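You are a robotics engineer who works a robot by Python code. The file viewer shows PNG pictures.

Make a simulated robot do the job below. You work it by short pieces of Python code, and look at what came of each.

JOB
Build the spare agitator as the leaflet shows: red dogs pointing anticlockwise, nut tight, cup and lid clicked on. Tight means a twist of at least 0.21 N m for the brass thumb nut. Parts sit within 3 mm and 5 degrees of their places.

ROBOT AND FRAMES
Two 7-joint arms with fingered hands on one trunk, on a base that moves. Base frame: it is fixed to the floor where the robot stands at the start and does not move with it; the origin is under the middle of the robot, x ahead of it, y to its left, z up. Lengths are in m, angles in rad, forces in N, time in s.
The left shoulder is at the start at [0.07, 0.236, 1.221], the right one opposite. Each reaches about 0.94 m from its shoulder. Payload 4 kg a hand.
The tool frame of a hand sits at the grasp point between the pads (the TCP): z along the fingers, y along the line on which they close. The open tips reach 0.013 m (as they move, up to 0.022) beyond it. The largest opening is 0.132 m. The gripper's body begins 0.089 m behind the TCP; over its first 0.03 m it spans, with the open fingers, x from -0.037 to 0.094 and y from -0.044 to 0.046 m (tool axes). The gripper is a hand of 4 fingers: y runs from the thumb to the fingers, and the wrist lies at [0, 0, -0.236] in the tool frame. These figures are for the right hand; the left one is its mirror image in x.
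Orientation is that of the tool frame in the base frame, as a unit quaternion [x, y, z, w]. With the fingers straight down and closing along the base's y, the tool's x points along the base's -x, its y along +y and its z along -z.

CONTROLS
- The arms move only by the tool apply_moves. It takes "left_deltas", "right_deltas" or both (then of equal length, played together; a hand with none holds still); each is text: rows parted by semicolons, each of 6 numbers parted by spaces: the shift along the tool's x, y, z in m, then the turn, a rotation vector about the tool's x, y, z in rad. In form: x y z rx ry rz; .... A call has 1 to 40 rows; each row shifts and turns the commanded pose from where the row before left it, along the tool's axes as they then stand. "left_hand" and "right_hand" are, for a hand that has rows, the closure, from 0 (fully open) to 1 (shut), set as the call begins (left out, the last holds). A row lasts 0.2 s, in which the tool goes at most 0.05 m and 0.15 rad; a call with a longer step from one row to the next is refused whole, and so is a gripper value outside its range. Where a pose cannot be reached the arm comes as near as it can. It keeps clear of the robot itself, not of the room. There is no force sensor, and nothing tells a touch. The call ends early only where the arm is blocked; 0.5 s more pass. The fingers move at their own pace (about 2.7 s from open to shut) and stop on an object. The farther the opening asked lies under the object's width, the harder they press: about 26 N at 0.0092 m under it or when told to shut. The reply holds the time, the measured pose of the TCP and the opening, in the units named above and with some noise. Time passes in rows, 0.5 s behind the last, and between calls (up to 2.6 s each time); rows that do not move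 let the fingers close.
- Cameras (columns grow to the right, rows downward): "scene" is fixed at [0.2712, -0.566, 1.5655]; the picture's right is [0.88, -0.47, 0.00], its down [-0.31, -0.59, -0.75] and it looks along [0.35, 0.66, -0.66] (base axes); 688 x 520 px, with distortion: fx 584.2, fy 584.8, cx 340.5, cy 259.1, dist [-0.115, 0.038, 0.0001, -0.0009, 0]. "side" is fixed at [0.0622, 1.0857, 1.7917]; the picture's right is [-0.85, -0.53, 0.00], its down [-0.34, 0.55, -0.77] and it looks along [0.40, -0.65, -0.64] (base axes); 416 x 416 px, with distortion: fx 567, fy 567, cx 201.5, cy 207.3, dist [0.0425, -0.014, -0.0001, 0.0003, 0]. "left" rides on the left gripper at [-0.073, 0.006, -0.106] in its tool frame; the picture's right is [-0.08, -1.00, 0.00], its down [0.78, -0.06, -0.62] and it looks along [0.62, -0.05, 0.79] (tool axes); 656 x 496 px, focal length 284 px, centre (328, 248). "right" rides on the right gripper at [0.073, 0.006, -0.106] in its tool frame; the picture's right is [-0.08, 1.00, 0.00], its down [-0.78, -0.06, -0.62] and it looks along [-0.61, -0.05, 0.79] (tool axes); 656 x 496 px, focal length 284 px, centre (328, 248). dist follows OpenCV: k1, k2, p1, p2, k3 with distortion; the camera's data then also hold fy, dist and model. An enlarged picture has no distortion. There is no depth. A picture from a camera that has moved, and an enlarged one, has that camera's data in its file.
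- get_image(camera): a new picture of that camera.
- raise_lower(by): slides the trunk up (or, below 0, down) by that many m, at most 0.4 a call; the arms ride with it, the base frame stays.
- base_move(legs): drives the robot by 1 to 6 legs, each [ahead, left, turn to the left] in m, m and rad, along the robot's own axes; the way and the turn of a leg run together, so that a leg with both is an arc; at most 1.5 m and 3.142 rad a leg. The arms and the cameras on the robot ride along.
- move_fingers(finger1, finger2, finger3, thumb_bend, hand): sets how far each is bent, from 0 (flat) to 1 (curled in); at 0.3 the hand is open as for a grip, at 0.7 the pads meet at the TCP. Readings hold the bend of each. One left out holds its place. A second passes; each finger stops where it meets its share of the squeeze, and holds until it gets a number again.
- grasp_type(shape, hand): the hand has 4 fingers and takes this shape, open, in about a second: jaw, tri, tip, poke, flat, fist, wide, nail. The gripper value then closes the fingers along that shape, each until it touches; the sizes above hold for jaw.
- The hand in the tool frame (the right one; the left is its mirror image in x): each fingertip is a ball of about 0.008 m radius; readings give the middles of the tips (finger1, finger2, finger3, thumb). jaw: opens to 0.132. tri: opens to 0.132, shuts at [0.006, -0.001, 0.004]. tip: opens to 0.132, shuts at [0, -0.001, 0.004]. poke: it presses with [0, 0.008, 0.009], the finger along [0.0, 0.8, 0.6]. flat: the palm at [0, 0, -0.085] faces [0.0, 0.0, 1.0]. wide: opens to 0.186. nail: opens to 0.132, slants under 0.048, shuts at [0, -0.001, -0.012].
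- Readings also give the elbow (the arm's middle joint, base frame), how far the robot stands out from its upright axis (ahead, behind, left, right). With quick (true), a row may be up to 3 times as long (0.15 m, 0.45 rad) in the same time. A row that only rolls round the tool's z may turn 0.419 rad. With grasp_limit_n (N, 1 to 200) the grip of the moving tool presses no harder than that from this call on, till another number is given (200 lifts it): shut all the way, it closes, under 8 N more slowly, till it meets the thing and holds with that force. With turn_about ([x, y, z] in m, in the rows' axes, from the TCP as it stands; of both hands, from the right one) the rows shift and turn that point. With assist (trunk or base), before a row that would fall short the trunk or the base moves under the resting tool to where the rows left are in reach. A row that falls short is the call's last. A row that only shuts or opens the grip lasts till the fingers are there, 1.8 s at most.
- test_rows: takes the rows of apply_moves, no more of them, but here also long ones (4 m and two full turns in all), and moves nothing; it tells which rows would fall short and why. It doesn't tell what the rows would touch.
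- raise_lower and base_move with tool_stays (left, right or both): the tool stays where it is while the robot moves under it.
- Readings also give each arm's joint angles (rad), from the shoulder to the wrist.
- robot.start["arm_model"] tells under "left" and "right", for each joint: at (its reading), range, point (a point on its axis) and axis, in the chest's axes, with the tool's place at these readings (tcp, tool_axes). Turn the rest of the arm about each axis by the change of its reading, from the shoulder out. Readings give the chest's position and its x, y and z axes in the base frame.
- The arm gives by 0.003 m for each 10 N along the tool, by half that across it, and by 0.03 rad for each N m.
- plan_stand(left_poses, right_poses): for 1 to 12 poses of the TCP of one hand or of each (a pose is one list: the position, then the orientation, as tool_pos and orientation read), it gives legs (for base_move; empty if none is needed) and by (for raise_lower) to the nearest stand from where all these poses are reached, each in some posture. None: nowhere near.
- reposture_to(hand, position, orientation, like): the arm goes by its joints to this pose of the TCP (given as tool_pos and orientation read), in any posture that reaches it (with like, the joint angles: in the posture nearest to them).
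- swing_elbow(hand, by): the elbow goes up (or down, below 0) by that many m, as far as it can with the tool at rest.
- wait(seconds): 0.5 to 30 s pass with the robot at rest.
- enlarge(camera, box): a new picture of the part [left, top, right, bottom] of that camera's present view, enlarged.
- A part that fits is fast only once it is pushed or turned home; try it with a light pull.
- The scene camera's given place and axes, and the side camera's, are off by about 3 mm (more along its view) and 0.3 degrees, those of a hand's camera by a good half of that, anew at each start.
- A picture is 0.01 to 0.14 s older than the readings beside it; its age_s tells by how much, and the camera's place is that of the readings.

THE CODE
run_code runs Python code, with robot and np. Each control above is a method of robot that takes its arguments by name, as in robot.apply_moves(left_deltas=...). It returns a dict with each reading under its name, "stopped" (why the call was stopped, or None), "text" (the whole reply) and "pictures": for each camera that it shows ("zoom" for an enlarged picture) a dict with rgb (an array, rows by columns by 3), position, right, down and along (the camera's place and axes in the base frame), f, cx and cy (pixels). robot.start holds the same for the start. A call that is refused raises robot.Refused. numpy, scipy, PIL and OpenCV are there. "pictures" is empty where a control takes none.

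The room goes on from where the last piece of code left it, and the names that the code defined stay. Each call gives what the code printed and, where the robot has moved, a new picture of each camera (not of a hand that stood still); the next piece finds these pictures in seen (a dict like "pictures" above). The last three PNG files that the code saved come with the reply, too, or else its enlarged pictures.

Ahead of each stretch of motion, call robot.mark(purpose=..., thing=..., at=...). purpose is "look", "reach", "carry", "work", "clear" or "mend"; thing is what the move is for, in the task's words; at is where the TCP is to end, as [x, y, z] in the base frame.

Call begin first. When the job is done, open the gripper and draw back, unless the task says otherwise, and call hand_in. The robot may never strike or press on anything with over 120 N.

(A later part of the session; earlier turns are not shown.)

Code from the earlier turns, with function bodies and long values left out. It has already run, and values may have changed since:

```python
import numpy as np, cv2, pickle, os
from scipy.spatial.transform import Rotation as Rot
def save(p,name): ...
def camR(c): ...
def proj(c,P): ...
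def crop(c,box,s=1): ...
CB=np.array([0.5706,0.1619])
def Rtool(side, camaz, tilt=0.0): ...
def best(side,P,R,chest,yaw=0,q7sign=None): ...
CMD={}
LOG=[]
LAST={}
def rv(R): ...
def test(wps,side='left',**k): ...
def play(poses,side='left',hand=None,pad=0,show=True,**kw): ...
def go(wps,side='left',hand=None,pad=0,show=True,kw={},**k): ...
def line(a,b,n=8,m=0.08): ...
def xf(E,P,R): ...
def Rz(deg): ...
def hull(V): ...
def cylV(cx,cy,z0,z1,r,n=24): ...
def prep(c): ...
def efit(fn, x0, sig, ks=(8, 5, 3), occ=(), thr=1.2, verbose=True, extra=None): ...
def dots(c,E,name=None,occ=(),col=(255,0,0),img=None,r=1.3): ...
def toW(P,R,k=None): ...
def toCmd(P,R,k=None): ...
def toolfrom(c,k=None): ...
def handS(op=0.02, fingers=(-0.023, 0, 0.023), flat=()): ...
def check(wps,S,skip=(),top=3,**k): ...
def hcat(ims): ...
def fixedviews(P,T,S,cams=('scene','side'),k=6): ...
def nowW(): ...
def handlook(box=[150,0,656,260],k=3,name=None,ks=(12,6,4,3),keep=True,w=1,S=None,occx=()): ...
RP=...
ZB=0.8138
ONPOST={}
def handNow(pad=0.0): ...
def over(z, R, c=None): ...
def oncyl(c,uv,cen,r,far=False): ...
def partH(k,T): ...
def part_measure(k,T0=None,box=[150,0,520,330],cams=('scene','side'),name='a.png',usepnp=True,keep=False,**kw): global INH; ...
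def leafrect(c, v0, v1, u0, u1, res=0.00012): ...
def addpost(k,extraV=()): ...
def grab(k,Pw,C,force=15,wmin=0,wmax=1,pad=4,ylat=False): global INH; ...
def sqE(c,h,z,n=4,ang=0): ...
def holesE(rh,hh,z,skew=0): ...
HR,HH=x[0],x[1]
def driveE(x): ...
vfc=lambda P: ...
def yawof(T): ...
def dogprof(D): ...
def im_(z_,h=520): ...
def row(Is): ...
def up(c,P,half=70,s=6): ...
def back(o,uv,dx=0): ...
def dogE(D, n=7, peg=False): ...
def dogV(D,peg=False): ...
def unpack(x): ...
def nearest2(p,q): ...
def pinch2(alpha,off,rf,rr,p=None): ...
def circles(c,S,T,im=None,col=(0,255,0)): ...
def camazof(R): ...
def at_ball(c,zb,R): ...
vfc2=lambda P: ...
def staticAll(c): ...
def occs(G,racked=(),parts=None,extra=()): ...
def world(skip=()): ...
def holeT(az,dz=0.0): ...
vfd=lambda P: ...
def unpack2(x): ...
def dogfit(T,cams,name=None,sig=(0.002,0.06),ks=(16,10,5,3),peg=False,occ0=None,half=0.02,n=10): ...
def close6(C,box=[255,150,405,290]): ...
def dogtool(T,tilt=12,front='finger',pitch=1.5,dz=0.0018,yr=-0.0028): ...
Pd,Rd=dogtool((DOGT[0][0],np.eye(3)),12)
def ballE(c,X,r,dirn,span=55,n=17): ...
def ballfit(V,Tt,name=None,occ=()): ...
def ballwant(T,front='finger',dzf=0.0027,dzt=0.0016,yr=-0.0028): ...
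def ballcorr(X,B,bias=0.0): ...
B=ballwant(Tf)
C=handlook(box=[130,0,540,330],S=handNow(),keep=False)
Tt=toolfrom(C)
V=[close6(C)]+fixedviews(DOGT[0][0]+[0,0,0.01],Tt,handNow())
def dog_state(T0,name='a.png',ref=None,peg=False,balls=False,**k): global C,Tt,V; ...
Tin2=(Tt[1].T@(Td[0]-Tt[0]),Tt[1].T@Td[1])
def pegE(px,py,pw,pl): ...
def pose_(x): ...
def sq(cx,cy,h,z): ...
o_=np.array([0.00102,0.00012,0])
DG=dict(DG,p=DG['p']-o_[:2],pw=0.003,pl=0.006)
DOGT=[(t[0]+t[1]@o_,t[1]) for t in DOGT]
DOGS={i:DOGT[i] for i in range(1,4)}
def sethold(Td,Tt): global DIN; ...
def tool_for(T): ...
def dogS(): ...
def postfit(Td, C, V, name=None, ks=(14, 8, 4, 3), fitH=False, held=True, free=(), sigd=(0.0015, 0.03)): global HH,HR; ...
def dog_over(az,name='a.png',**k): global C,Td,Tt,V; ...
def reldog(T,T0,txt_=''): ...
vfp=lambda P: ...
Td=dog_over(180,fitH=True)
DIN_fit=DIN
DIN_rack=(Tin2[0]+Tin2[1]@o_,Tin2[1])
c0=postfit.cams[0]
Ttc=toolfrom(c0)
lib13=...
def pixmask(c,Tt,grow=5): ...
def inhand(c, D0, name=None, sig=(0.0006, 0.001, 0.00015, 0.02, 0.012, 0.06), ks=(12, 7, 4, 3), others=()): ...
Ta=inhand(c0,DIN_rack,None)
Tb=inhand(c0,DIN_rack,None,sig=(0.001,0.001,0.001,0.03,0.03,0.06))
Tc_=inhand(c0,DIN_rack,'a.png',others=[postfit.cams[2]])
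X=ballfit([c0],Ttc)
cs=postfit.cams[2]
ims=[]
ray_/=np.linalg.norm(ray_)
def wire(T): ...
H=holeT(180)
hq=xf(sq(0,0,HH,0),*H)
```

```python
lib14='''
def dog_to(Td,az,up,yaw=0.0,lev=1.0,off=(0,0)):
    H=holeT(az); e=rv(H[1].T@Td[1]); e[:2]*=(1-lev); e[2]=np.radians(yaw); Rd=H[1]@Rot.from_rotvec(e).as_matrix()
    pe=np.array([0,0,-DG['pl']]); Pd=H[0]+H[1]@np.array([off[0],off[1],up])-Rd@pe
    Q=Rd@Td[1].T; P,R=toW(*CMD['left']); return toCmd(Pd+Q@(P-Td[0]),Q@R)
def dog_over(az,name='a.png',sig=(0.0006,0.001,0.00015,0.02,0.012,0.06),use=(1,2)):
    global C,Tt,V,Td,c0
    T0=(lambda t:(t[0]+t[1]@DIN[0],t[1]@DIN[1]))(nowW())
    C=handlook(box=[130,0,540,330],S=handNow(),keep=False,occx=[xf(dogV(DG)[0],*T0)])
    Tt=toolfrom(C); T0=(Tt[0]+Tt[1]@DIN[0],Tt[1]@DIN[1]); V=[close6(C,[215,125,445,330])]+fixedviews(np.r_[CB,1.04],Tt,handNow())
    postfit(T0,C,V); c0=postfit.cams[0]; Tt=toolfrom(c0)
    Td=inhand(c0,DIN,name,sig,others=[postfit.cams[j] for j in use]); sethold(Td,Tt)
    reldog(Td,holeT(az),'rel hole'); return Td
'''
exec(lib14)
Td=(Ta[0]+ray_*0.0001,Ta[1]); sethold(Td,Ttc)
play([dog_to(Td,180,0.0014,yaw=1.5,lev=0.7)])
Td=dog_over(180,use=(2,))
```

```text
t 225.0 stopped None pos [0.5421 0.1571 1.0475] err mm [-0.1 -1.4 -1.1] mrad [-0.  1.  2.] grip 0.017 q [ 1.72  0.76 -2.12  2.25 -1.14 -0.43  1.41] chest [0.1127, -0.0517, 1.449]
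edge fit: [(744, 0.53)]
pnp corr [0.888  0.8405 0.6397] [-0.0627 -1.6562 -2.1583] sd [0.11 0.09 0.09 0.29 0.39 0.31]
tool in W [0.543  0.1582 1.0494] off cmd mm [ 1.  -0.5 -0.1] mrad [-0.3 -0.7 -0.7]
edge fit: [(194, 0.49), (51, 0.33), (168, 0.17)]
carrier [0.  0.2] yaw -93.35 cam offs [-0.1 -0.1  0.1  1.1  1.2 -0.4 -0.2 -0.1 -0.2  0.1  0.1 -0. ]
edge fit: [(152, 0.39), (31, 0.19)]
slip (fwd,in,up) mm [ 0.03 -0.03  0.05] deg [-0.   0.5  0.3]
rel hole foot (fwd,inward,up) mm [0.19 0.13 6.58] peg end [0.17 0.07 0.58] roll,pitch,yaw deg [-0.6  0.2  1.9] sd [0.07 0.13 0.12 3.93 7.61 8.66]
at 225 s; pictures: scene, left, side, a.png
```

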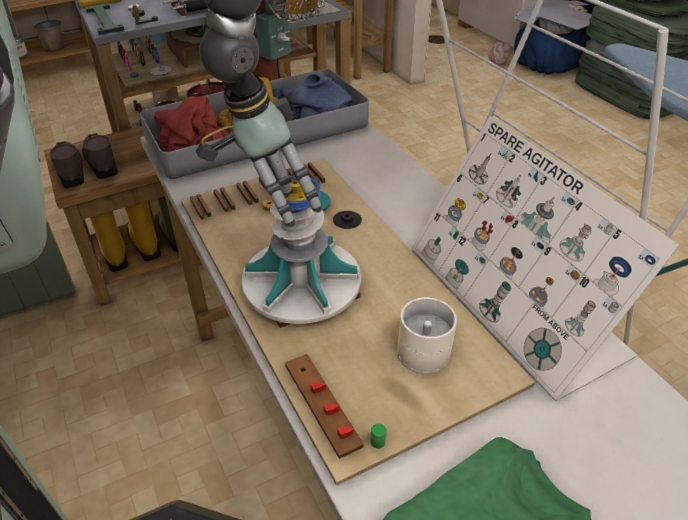

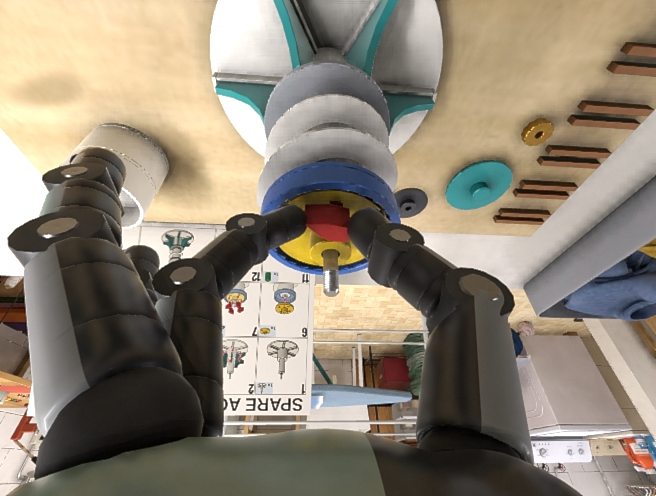

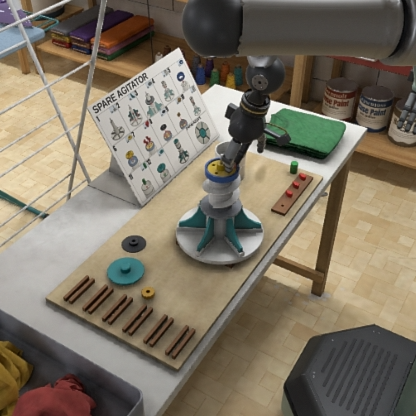

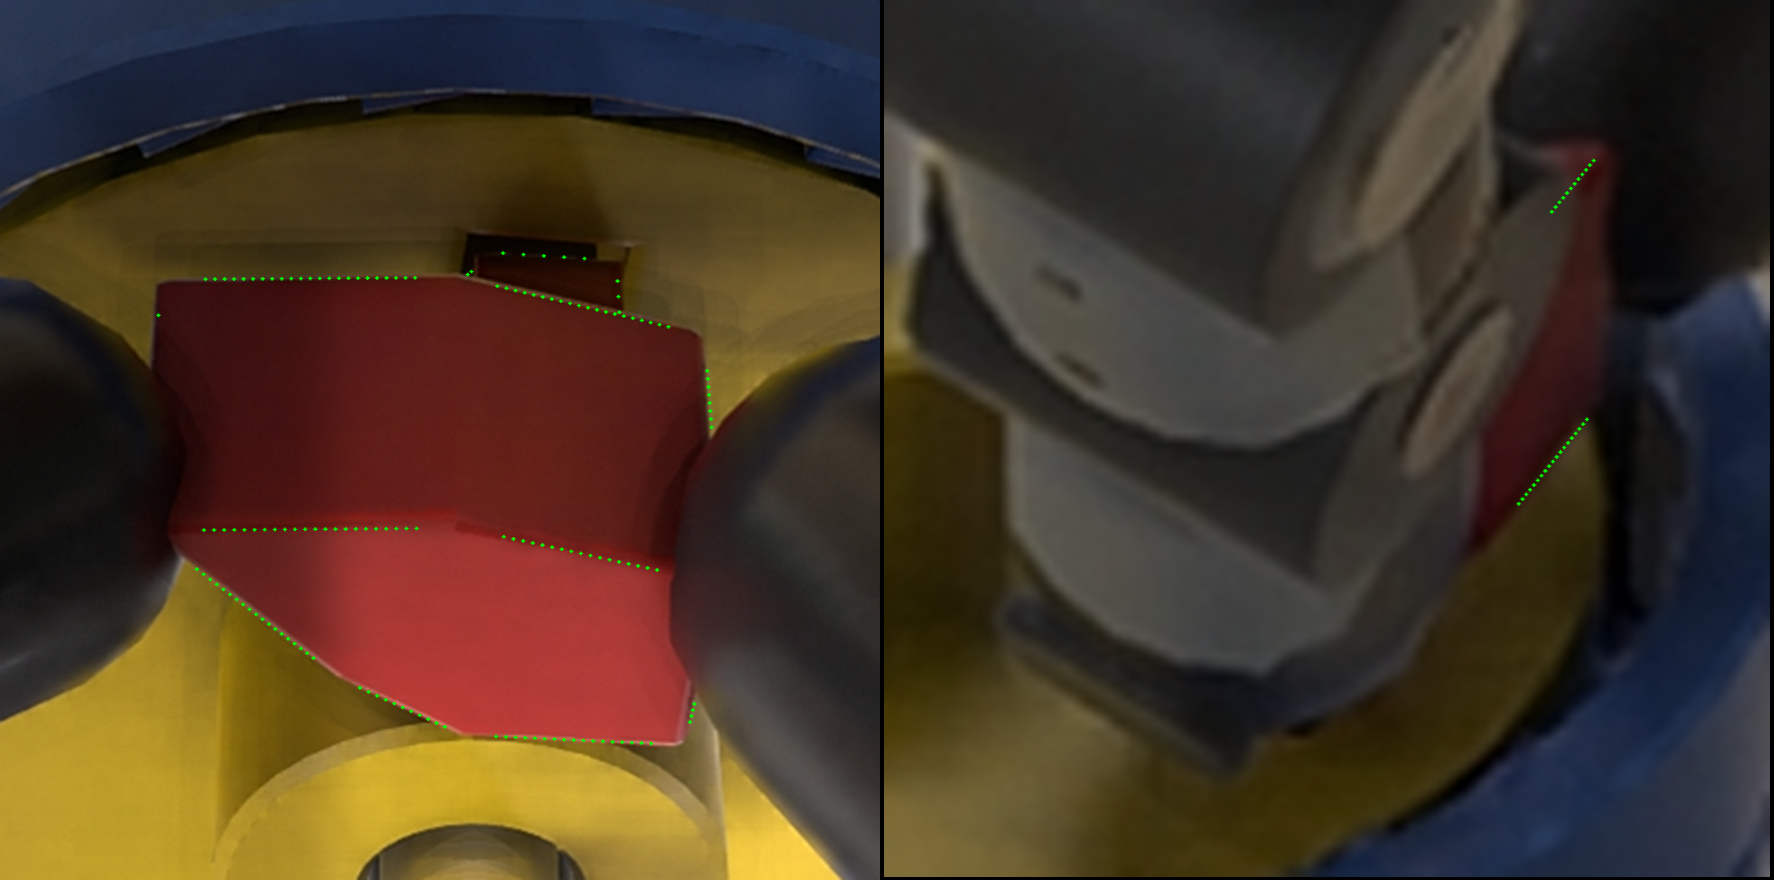

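```python
play([dog_to(Td,180,z,yaw=1.3,lev=0.0) for z in (-0.0012,-0.003,-0.0043)])
Td=dog_over(180,use=(2,))
print(LAST['left_fingertips'])
ims=[]
for c in postfit.cams[1:]:
    u=proj(c,Td[0]+[0,0,0.004])[0]; h=150; ims.append(crop(c,[u[0]-h,u[1]-h*0.7,u[0]+h,u[1]+h*0.7],3)['rgb'])
save(hcat(ims),'b.png')
```

```text
t 225.8 stopped None pos [0.5436 0.1573 1.0451] err mm [ 1.5 -1.4  1.4] mrad [ 1. -1.  3.] grip 0.017 q [ 1.72  0.76 -2.13  2.24 -1.13 -0.44  1.4 ] chest [0.1126, -0.0514, 1.449]
edge fit: [(730, 0.59)]
pnp corr [ 0.5307  0.5253 -0.5038] [-0.6047  0.3345  1.9601] sd [0.12 0.1  0.09 0.3  0.41 0.32]
tool in W [0.5436 0.1585 1.0452] off cmd mm [ 1.7 -0.5  0.6] mrad [ 0.1 -0.2  4.1]
edge fit: [(172, 0.55), (43, 0.22), (169, 0.2)]
carrier [-0.05  0.2 ] yaw -93.52 cam offs [-0.1 -0.2  0.4  1.9  2.5 -0.5 -0.2 -0.1 -0.2  0.   0.1 -0. ]
edge fit: [(143, 0.44), (39, 0.21)]
slip (fwd,in,up) mm [ 0.03 -0.17  0.09] deg [-0.3 -0.9 -0.8]
rel hole foot (fwd,inward,up) mm [0.3  0.51 2.47] peg end [ 0.37  0.41 -3.53] roll,pitch,yaw deg [-1.  -0.6  1. ] sd [0.06 0.13 0.12 4.29 8.3  9.07]
[[-0.0236, 0.0872, -0.0013], [0.0, 0.0168, 0.0055], [0.0228, 0.0869, -0.001], [-0.0001, -0.0189, 0.0047]]
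at 226 s; pictures: scene, left, side, a.png, b.png
```

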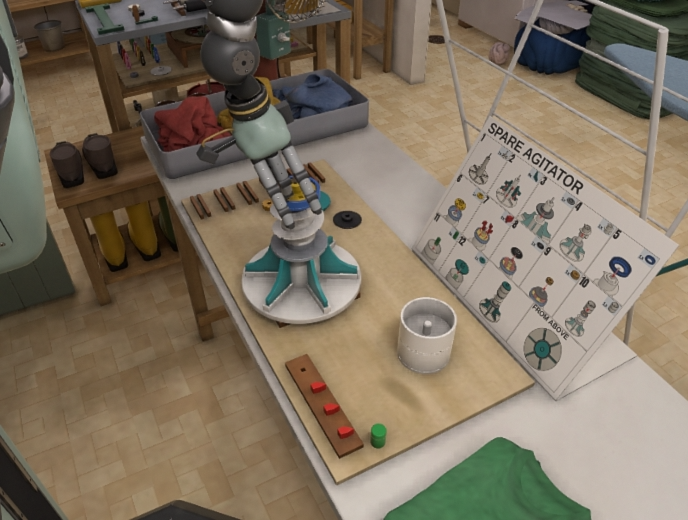

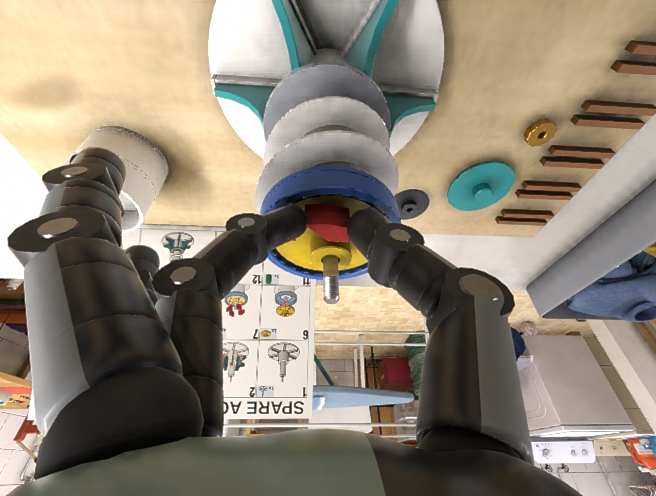

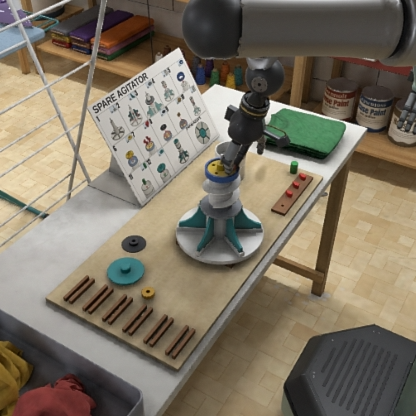

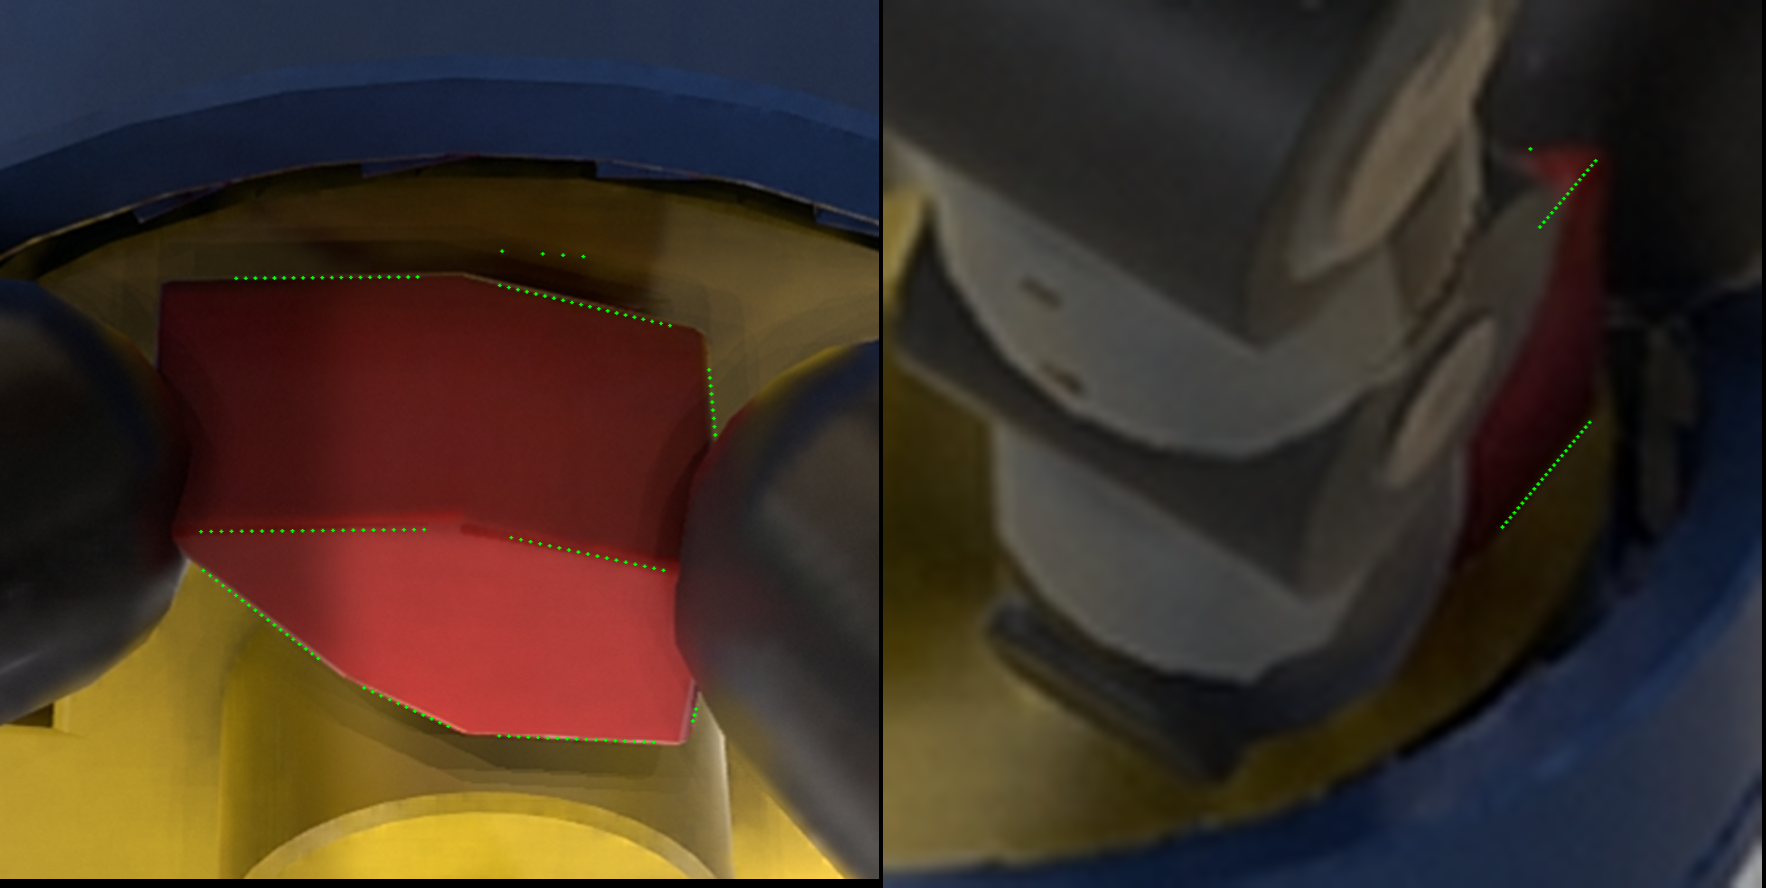

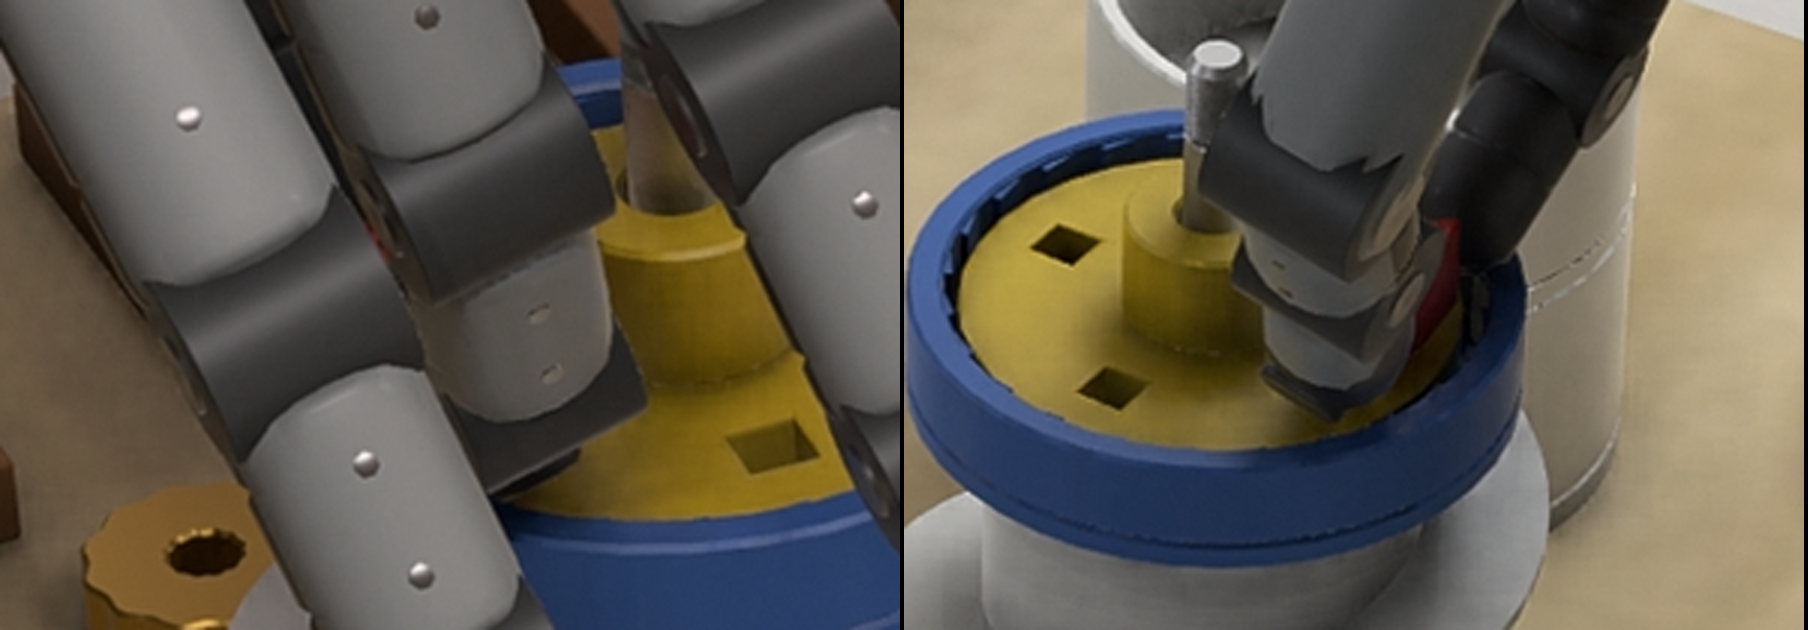

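```python
def about_post(PR,deg,dz=0.0):
    P,R=toW(*PR); o=np.r_[CB,0]; return toCmd(o+Rz(deg)@(P-o)+[0,0,dz],Rz(deg)@R)
p1_=dog_to(Td,180,-0.0042,yaw=1.2,lev=0.0,off=(0.0003,0.0001))
play([about_post(p1_,1.6),about_post(p1_,3.1)])
P,R=CMD['left']
robot.mark(purpose='clear',thing='red dog',at=(P+[0,0,0.02]).tolist())
play([(P,R),(P,R),(P+[0,0,0.001],R),(P+[0,0,0.008],R),(P+[0,0,0.022],R)],hand=0.78,grasp_limit_n=200)
ONPOST['yellow']=(ONPOST['yellow'][0],Rz(-90.6))
lib15='''
def post_state(new=None,name='a.png'):
    global C,Tt,V
    if new is not None: DOGS[10+new]=holeT(new)
    C=handlook(box=[130,0,540,330],S=handNow(),keep=False); Tt=toolfrom(C)
    V=[close6(C,[215,85,445,300])]+fixedviews(np.r_[CB,1.04],Tt,handNow())
    postfit(holeT(0),C,V,name,held=False)
    if new is not None:
        t=DOGS.pop(10+new); T=dogfit(t,postfit.cams,'b.png',sig=(0.001,0.03),ks=(10,6,4,3),occ0=[hull(cylV(*CB,1.02,1.042,0.0114)),hull(cylV(*CB,1.02,1.0674,0.004))]+[hull(xf(dogV(DG)[0],*q)) for q in DOGS.values()]); DOGS[10+new]=t
        reldog(T,holeT(new),'new dog')
'''
exec(lib15)
post_state(180)
```

```text
t 227.2 stopped None pos [0.5415 0.1568 1.0444] err mm [-0.5 -0.4  1.4] mrad [-2.  0.  1.] grip 0.0171 q [ 1.71  0.74 -2.12  2.24 -1.15 -0.44  1.48] chest [0.1127, -0.0514, 1.449]
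t 229.8 stopped None pos [0.5416 0.1541 1.0672] err mm [-0.4 -3.1  2.2] mrad [-2.  0.  1.] grip 0.0293 q [ 1.78  0.74 -2.12  2.28 -1.18 -0.38  1.52] chest [0.1121, -0.0513, 1.4474]
edge fit: [(879, 0.62)]
pnp corr [ 0.0711  0.6821 -1.6847] [ 2.0188 -0.046   2.356 ] sd [0.11 0.1  0.1  0.29 0.36 0.3 ]
tool in W [0.5416 0.156  1.066 ] off cmd mm [-0.3 -1.4  0.1] mrad [0.7 0.2 2.9]
edge fit: [(195, 0.5), (71, 0.33), (233, 0.33)]
carrier [-0.32 -0.18] yaw -93.26 cam offs [-0.1 -0.3  0.4 -0.6  2.2  1.  -0.2 -0.2 -0.4 -0.2 -0.1 -0. ]
  dog at 180 [-0.1   0.49  0.  ] yaw in hole -2.3
edge fit: [(97, 0.44), (0, None), (79, 0.25)]
new dog foot (fwd,inward,up) mm [0.03 0.44 0.19] peg end [ 0.09  0.51 -5.81] roll,pitch,yaw deg [ 0.6 -0.5 -2.5] sd [ 0.11  0.04  0.14 10.01  5.53  7.  ]
at 230 s; pictures: scene, left, side, a.png, b.png
```

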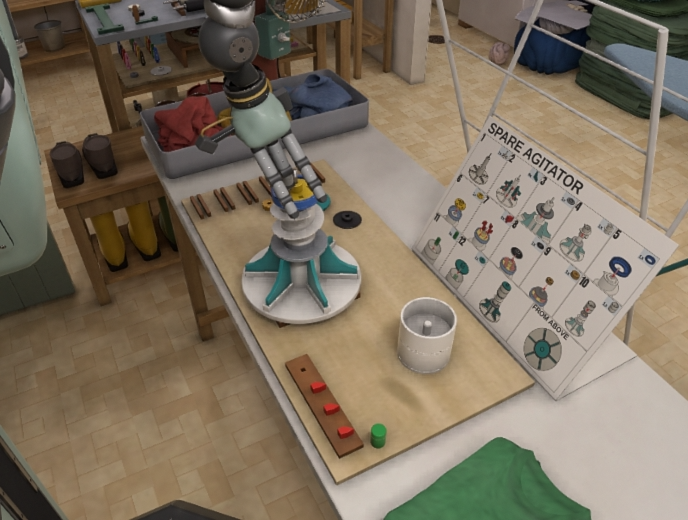

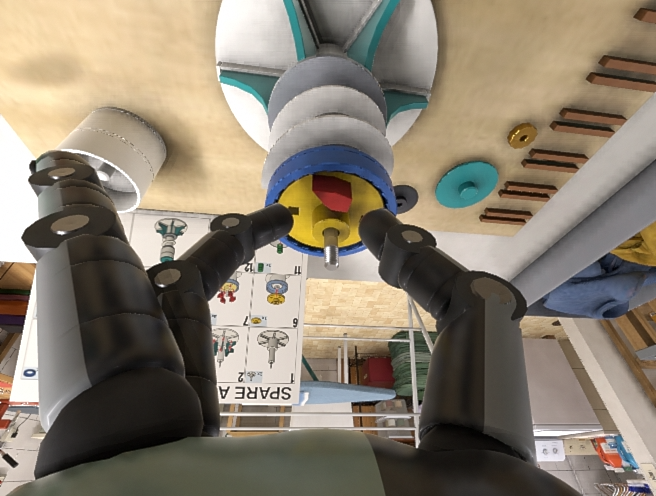

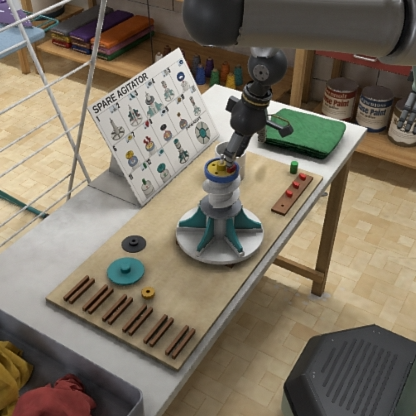

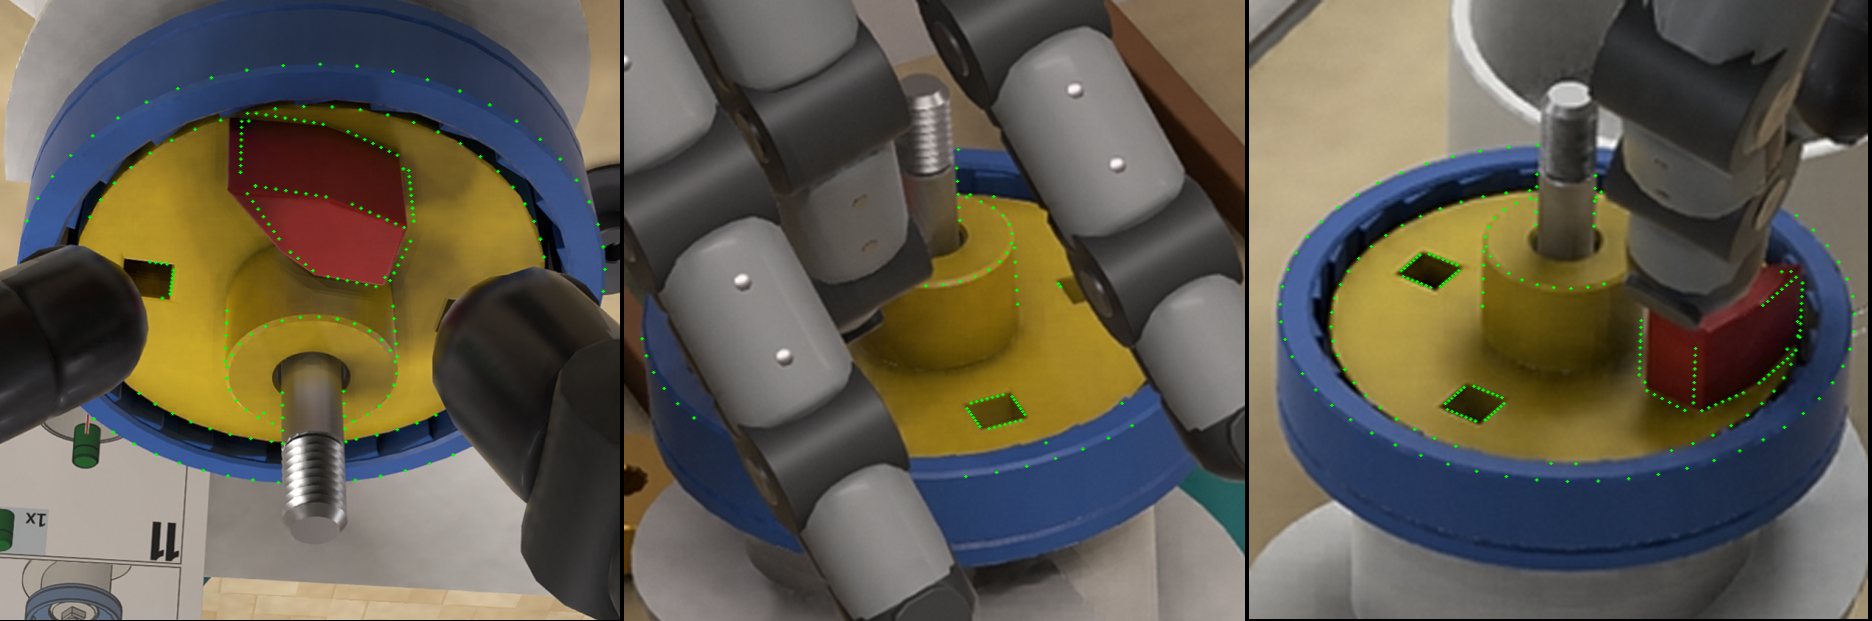

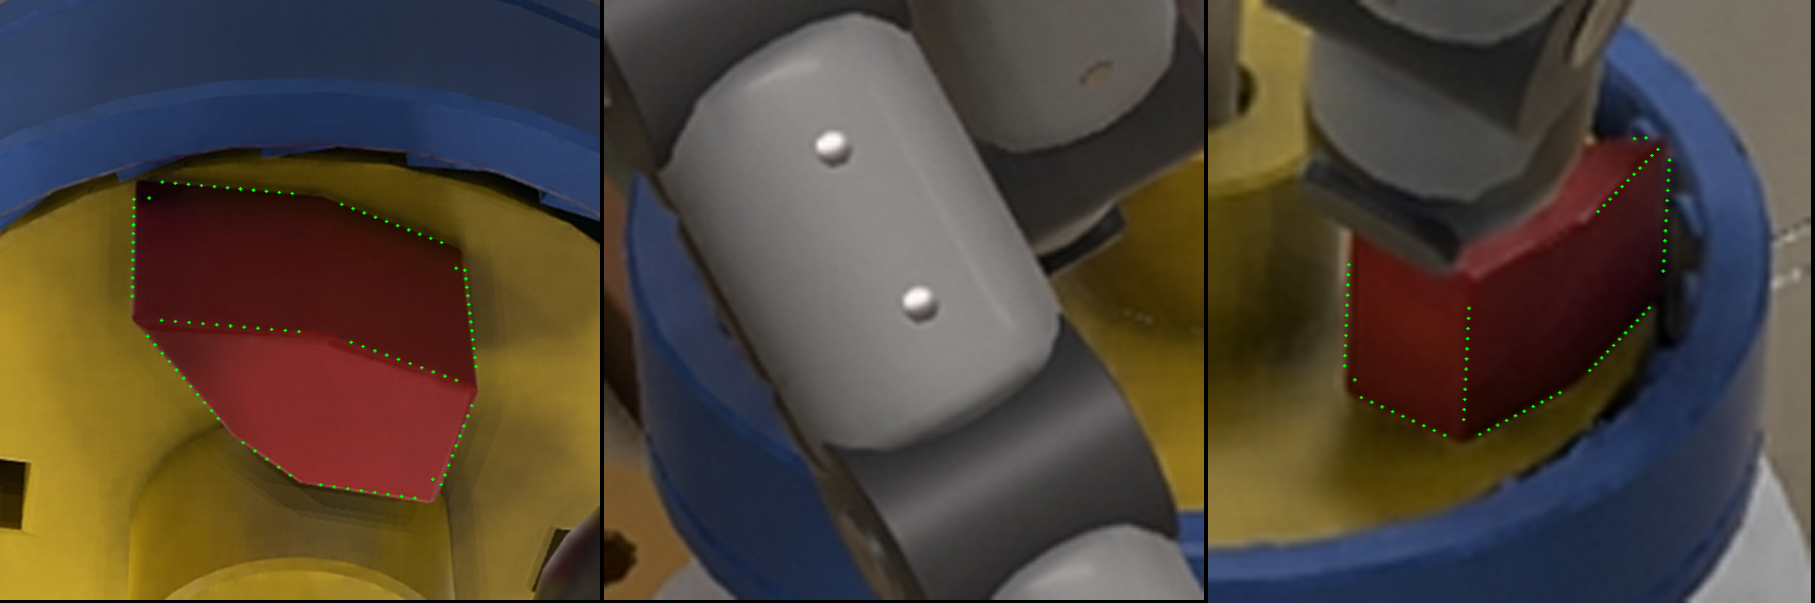

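```python
for e in LOG[-14:]:
    d=e['r']; F=np.array(d['left_fingertips']); print(d['time_s'],d['left_grip_width'],F[1],F[3])
lib16='''
def ballwant(T,dzf=0.0025,dzt=0.0013,yr=-0.0026,yo=-0.0005):
    C_=DG['p'][2]; rear=np.array([DG['p'][0,0],yr]); L=(C_-rear)/np.linalg.norm(C_-rear)
    return xf(np.array([[*(C_+0.0083*L+[0,yo]),DG['h']-dzf],[*(rear-[0.0098,0]),DG['h']-dzt]]),*T)
BT=np.array([[0,0.0228,0.0044],[0,-0.0248,0.0031]])
def dogtool(T,tilt=12,bias=0.0006):
    B=ballwant(T); b=(B[0]-B[1])/np.linalg.norm(B[0]-B[1]); R=Rtool('left',np.degrees(np.arctan2(b[1],b[0]))-90,tilt)
    a=R@(BT[0]-BT[1]); a/=np.linalg.norm(a); R=Rot.from_rotvec(np.cross(a,b)).as_matrix()@R
    return B.mean(0)+b*bias-R@BT.mean(0),R
'''
exec(lib16)
grH=[hull(cylV(*RP['green']['c'],ZB,ZB+0.0325,0.011,48))]
def truedist(P,R,S,c,z1,r):
    X=xf(S[:,:3],P,R); dr=np.maximum(np.linalg.norm(X[:,:2]-c,axis=1)-r,0); dz=np.maximum(X[:,2]-z1,0); d=np.hypot(dr,dz)-S[:,3]; return round(d.min()*1000,1)
chs=np.array(LAST['chest position'])
for tl in (-15,-10,-5,0,5):
    P,R=dogtool(DOGT[3],tl); Ph,Rh=dogtool(holeT(270,0.01),tl)
    print(tl,'green',[truedist(P,R,handS(op,fingers=(0,),flat=(-0.023,0.023)),RP['green']['c'],ZB+0.0325,0.011) for op in (0.03,0.017)],'reach',best('left',P,R,chs)[1].round(2),[round(float(best('left',Ph,Rz(a)@Rh,chs,q7sign=1)[1]),2) for a in (0,5,10)])
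```

```text
206.0 0.0915 [0.0007 0.0511 0.006 ] [ 0.0001 -0.056   0.0045]
208.3 0.0796 [-0.0007  0.047   0.0048] [-0.0003 -0.0516  0.0033]
210.9 0.1059 [0.0006 0.0613 0.0057] [ 0.0002 -0.0629  0.0036]
214.0 0.0321 [0.0004 0.0249 0.005 ] [-0.0005 -0.0256  0.0029]
215.9 0.0212 [0.0011 0.0146 0.0041] [ 0.     -0.0232  0.0046]
217.0 0.0275 [-0.0003  0.0179  0.0039] [-0.0001 -0.0256  0.0041]
217.7 0.0278 [-0.0004  0.0213  0.0053] [ 0.     -0.0256  0.0041]
219.4 0.0172 [0.0006 0.0153 0.0051] [-0.0001 -0.0189  0.0047]
220.7 0.0169 [0.0006 0.0153 0.0051] [-0.0001 -0.0189  0.0047]
224.4 0.017 [0.     0.0168 0.0055] [-0.0001 -0.0189  0.0047]
225.0 0.017 [0.     0.0168 0.0055] [-0.0001 -0.0189  0.0047]
225.8 0.017 [0.     0.0168 0.0055] [-0.0001 -0.0189  0.0047]
227.2 0.0171 [-0.0004  0.0165  0.0051] [-0.0001 -0.0189  0.0047]
229.8 0.0293 [-0.0012  0.023   0.0052] [-0.0004 -0.0232  0.0038]
-15 green [np.float64(3.5), np.float64(4.8)] reach 0.49 [0.47, 0.45, 0.4]
-10 green [np.float64(2.3), np.float64(3.7)] reach 0.41 [0.38, 0.4, 0.3]
-5 green [np.float64(1.2), np.float64(2.4)] reach 0.34 [0.4, 0.3, 0.25]
0 green [np.float64(-0.0), np.float64(1.0)] reach 0.25 [0.31, 0.25, 0.2]
5 green [np.float64(-1.2), np.float64(-0.3)] reach 0.22 [0.25, 0.2, 0.13]
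at 230 s; pictures: none, as the robot has not moved
```

```python
lib17='''
def fetch_dog(i,tilt,via,run=True):
    global Pd,Rd
    Pd,Rd=dogtool(DOGT[i],tilt); Pq=Pd+[0,-0.001,0.0014]
    wd=via+[toCmd(Pq+[0.0,0.008,0.06],Rd)+(0.035,),toCmd(Pq+[0,0,0.016],Rd)+(0.008,),toCmd(Pq,Rd)]
    vf=lambda P: 0.045 if P[2]>0.865 else 0.013
    check(wd,handS(0.03,fingers=(0,),flat=(-0.023,0.023)),top=4,vf=vf,skip=(f'dog{i}',)); r=test(wd,vf=vf)
    if not run or 'every row is in reach' not in r['text']: return
    robot.mark(purpose='reach',thing='red dog',at=Pd.tolist())
    go(wd,hand=0.775,vf=vf,kw=dict(grasp_limit_n=200))
    look_dog(i)
def look_dog(i):
    global Td,X,B
    C_=handlook(box=[130,0,540,330],S=handNow(),keep=True)
    t=DOGS.pop(i); Td=dog_state(t,ref=t); DOGS[i]=t; X=ballfit(V,Tt,'b.png')
    B=ballwant((Td[0]*[1,1,0]+[0,0,0.8235],Rz(yawof(Td)))); print('want',B); ballcorr(X,B,0.0006)
    ballcorr(xf(np.c_[BT[:,0],((X-Tt[0])@Tt[1])[:,1],BT[:,2]],*Tt),B,0.0006)
'''
exec(lib17)
P,R=nowW()
via=[toCmd(P+[-0.004,-0.015,0.016],R)+(0.015,),toCmd(np.array([0.515,0.03,1.04]),Rtool('left',215,0))+(0.07,)]
fetch_dog(3,-12,via)
```

```text
clear
   (1.8, 'green', 'row', 54, [0.0, 0.037, -0.014, 0.01])
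   (2.7, 'rack', 'row', 54, [0.0, -0.024, 0.004, 0.01])
   (11.1, 'dog190', 'row', 8, [0.0, -0.024, 0.004, 0.01])
   (12.8, 'table', 'row', 54, [0.0, -0.024, 0.004, 0.01])
16 rows; every row is in reach
left fingertips at the last pose, as now bent (base frame): [[0.585, -0.199, 0.85], [0.514, -0.17, 0.834], [0.596, -0.154, 0.846], [0.468, -0.164, 0.835]]
t 233.6 stopped None pos [ 0.4924 -0.1664  0.8387] err mm [ 0.7 -1.6  0.2] mrad [1. 3. 2.] grip 0.0293 q [ 1.08 -0.01 -1.95  1.31 -0.88 -0.3   2.71] chest [0.1117, -0.0538, 1.4482]
edge fit: [(336, 0.39)]
pnp corr [-0.7621  1.6897 -0.5205] [-1.2913  0.876   1.1465] sd [0.29 0.16 0.16 1.23 2.15 0.67]
tool in W [ 0.4907 -0.1643  0.839 ] off cmd mm [-0.4  0.2 -0.5] mrad [-0.8  3.2  2.3]
edge fit: [(268, 0.39)]
pnp corr [-0.7948  1.653  -0.5346] [-1.1044  0.6987  1.1046] sd [0.3  0.19 0.18 1.43 2.21 0.72]
tool in W [ 0.4907 -0.1643  0.839 ] off cmd mm [-0.4  0.2 -0.5] mrad [-0.6  3.   2.2]
edge fit: [(102, 0.19), (83, 0.2), (111, 0.16)]
 foot (fwd,inward,up) mm [-0.01 -0.05  0.3 ] peg end [-0.   -0.01 -5.7 ] roll,pitch,yaw deg [ 0.3 -0.1  0.1] sd [0.03 0.05 0.1  3.89 7.12 4.48]
edge fit: [(27, 0.66), (29, 0.84), (34, 0.26)]
balls [[ 0.5141 -0.1679  0.8346]
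 [ 0.4664 -0.1621  0.8365]] r [0.0082 0.0098] tool frame [[  0.1  23.7   4.3]
 [ -0.2 -24.3   2.8]]
want [[ 0.5091 -0.1666  0.8341]
 [ 0.4695 -0.1616  0.8353]]
ball corr mm [-0.33  0.82 -0.86] deg [-0.07 -0.46 -0.31]
ball corr mm [-0.33  0.82 -0.63] deg [-0.02 -0.15 -0.07]
at 234 s; pictures: scene, left, side, a.png, b.png
```

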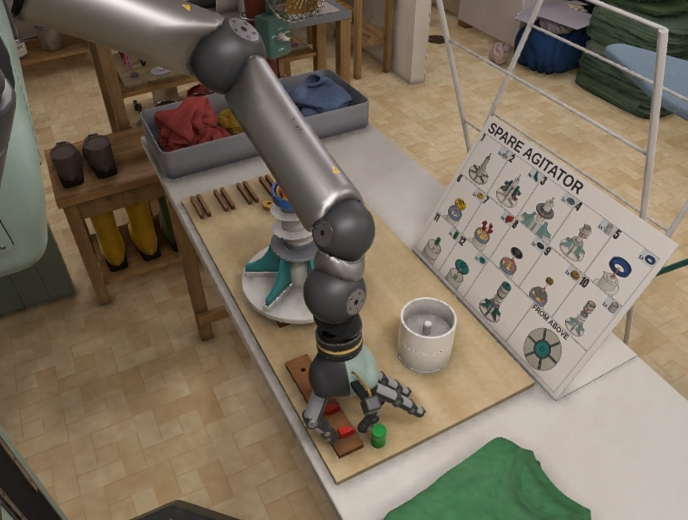

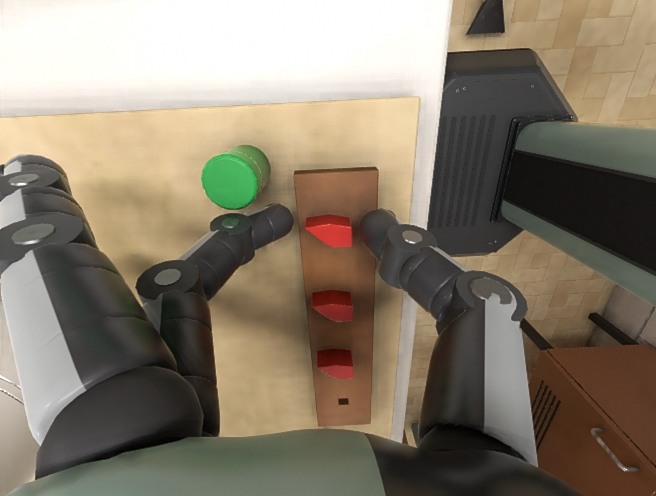

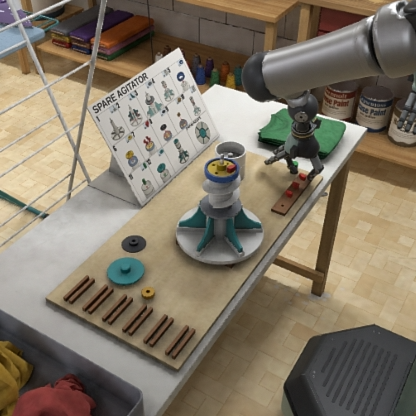

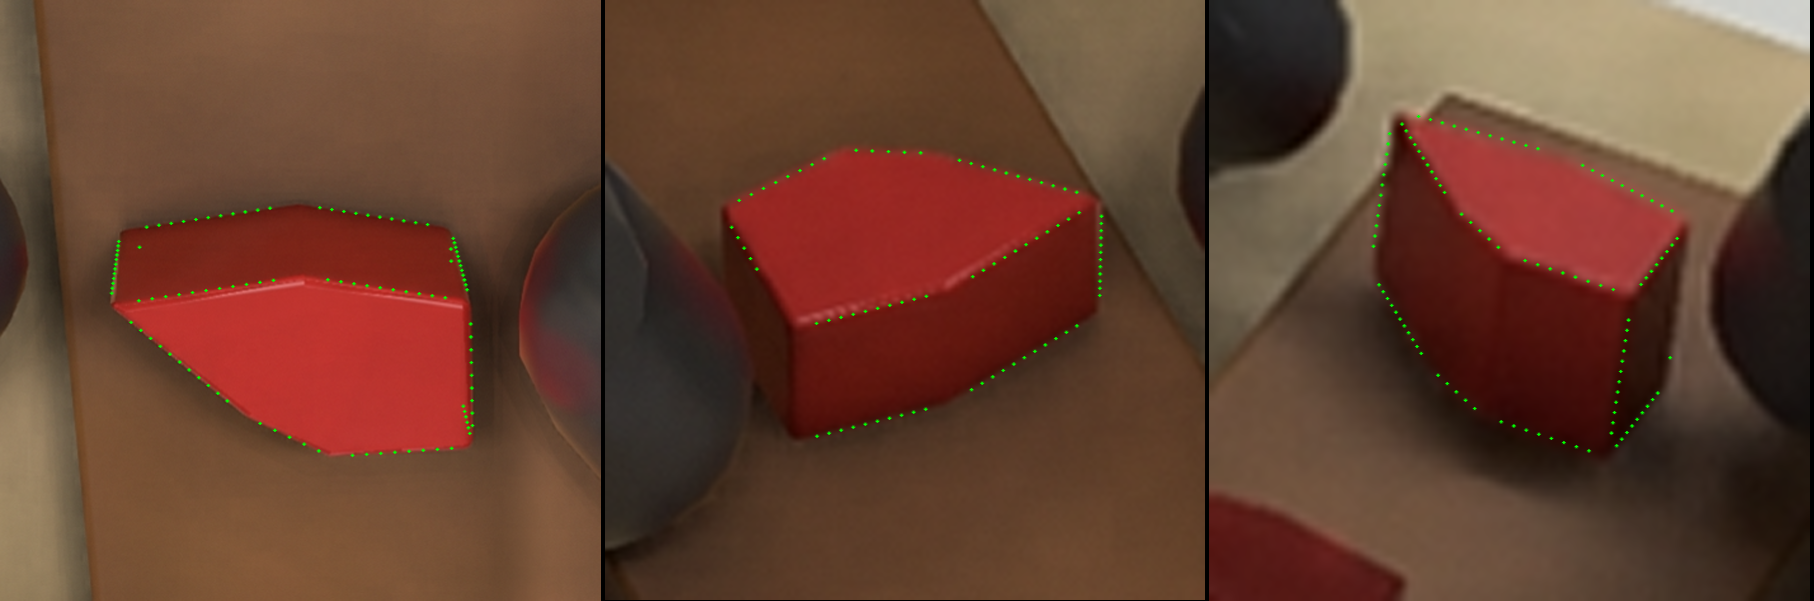

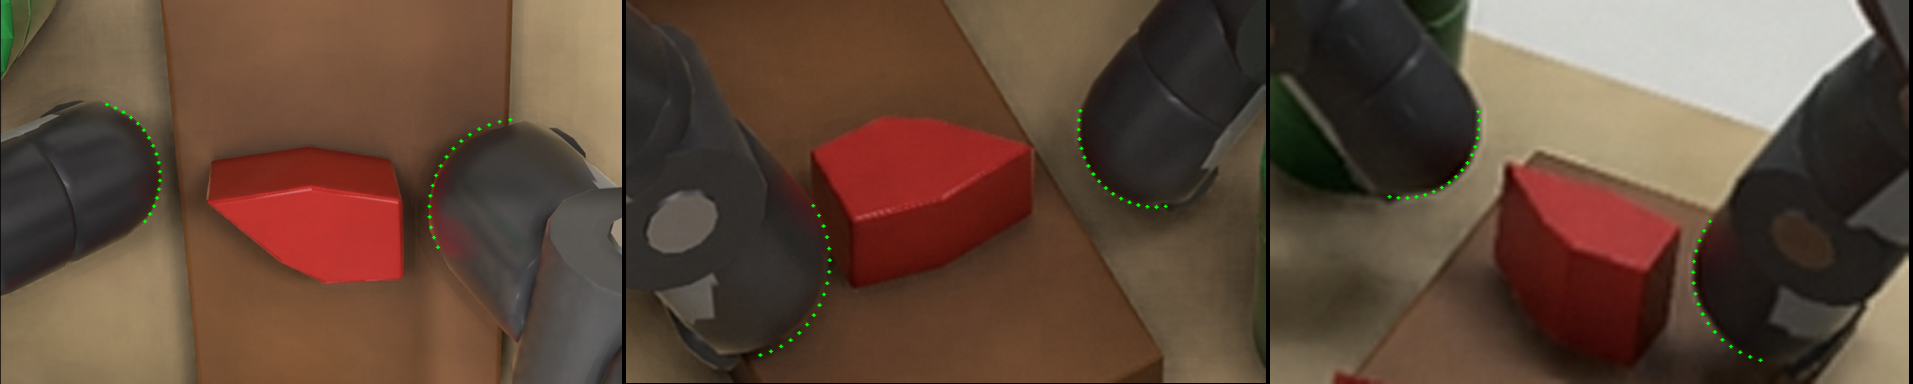

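```python
lib18='''
def pinch_dog(i,force=6,pad=6):
    global Td,X
    Xm=(X+xf(np.c_[BT[:,0],((X-Tt[0])@Tt[1])[:,1],BT[:,2]],*Tt))/2
    play([ballcorr(Xm,B,0.0006)],hand=1.0,pad=pad,grasp_limit_n=force); print(LAST['left_fingertips'])
    DOGS.pop(i); Td=dog_state(Td,ref=DOGT[i]); X=ballfit(V,Tt); print('balls in dog frame',((X-Td[0])@Td[1]*1000).round(1)); sethold(Td,Tt)
'''
exec(lib18)
pinch_dog(3)
```

```text
ball corr mm [-0.33  0.82 -0.74] deg [-0.04 -0.31 -0.19]
t 236.2 stopped None pos [ 0.491  -0.1661  0.8372] err mm [-0.4 -2.1 -0.6] mrad [1. 9. 5.] grip 0.0175 q [ 1.08 -0.01 -1.95  1.32 -0.88 -0.3   2.71] chest [0.1117, -0.0539, 1.4482]
[[-0.0237, 0.0782, 0.0034], [-0.0002, 0.0158, 0.0052], [0.0234, 0.0791, 0.0026], [-0.0001, -0.0191, 0.0031]]
edge fit: [(258, 0.38)]
pnp corr [0.2501 2.2192 1.0909] [ 0.3069 -0.9135  1.5027] sd [0.32 0.2  0.2  1.52 2.23 0.83]
tool in W [ 0.4907 -0.1631  0.8393] off cmd mm [-0.   0.5  0.6] mrad [1.4 5.1 5. ]
edge fit: [(66, 0.19), (46, 0.6), (72, 0.18)]
 foot (fwd,inward,up) mm [0.32 0.45 0.89] peg end [ 0.27  0.5  -5.11] roll,pitch,yaw deg [0.4 0.5 0. ] sd [ 0.06  0.06  0.13  4.3  12.97  5.71]
edge fit: [(25, 0.88), (31, 0.34), (34, 0.54)]
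balls [[ 0.5077 -0.1663  0.8349]
 [ 0.4719 -0.1612  0.8373]] r [0.0083 0.0098] tool frame [[ -0.1  17.3   4.5]
 [  0.1 -18.9   2.1]]
balls in dog frame [[ 21.9  -7.9  11.1]
 [-13.9  -2.6  13.1]]
at 236 s; pictures: scene, left, side, a.png
```

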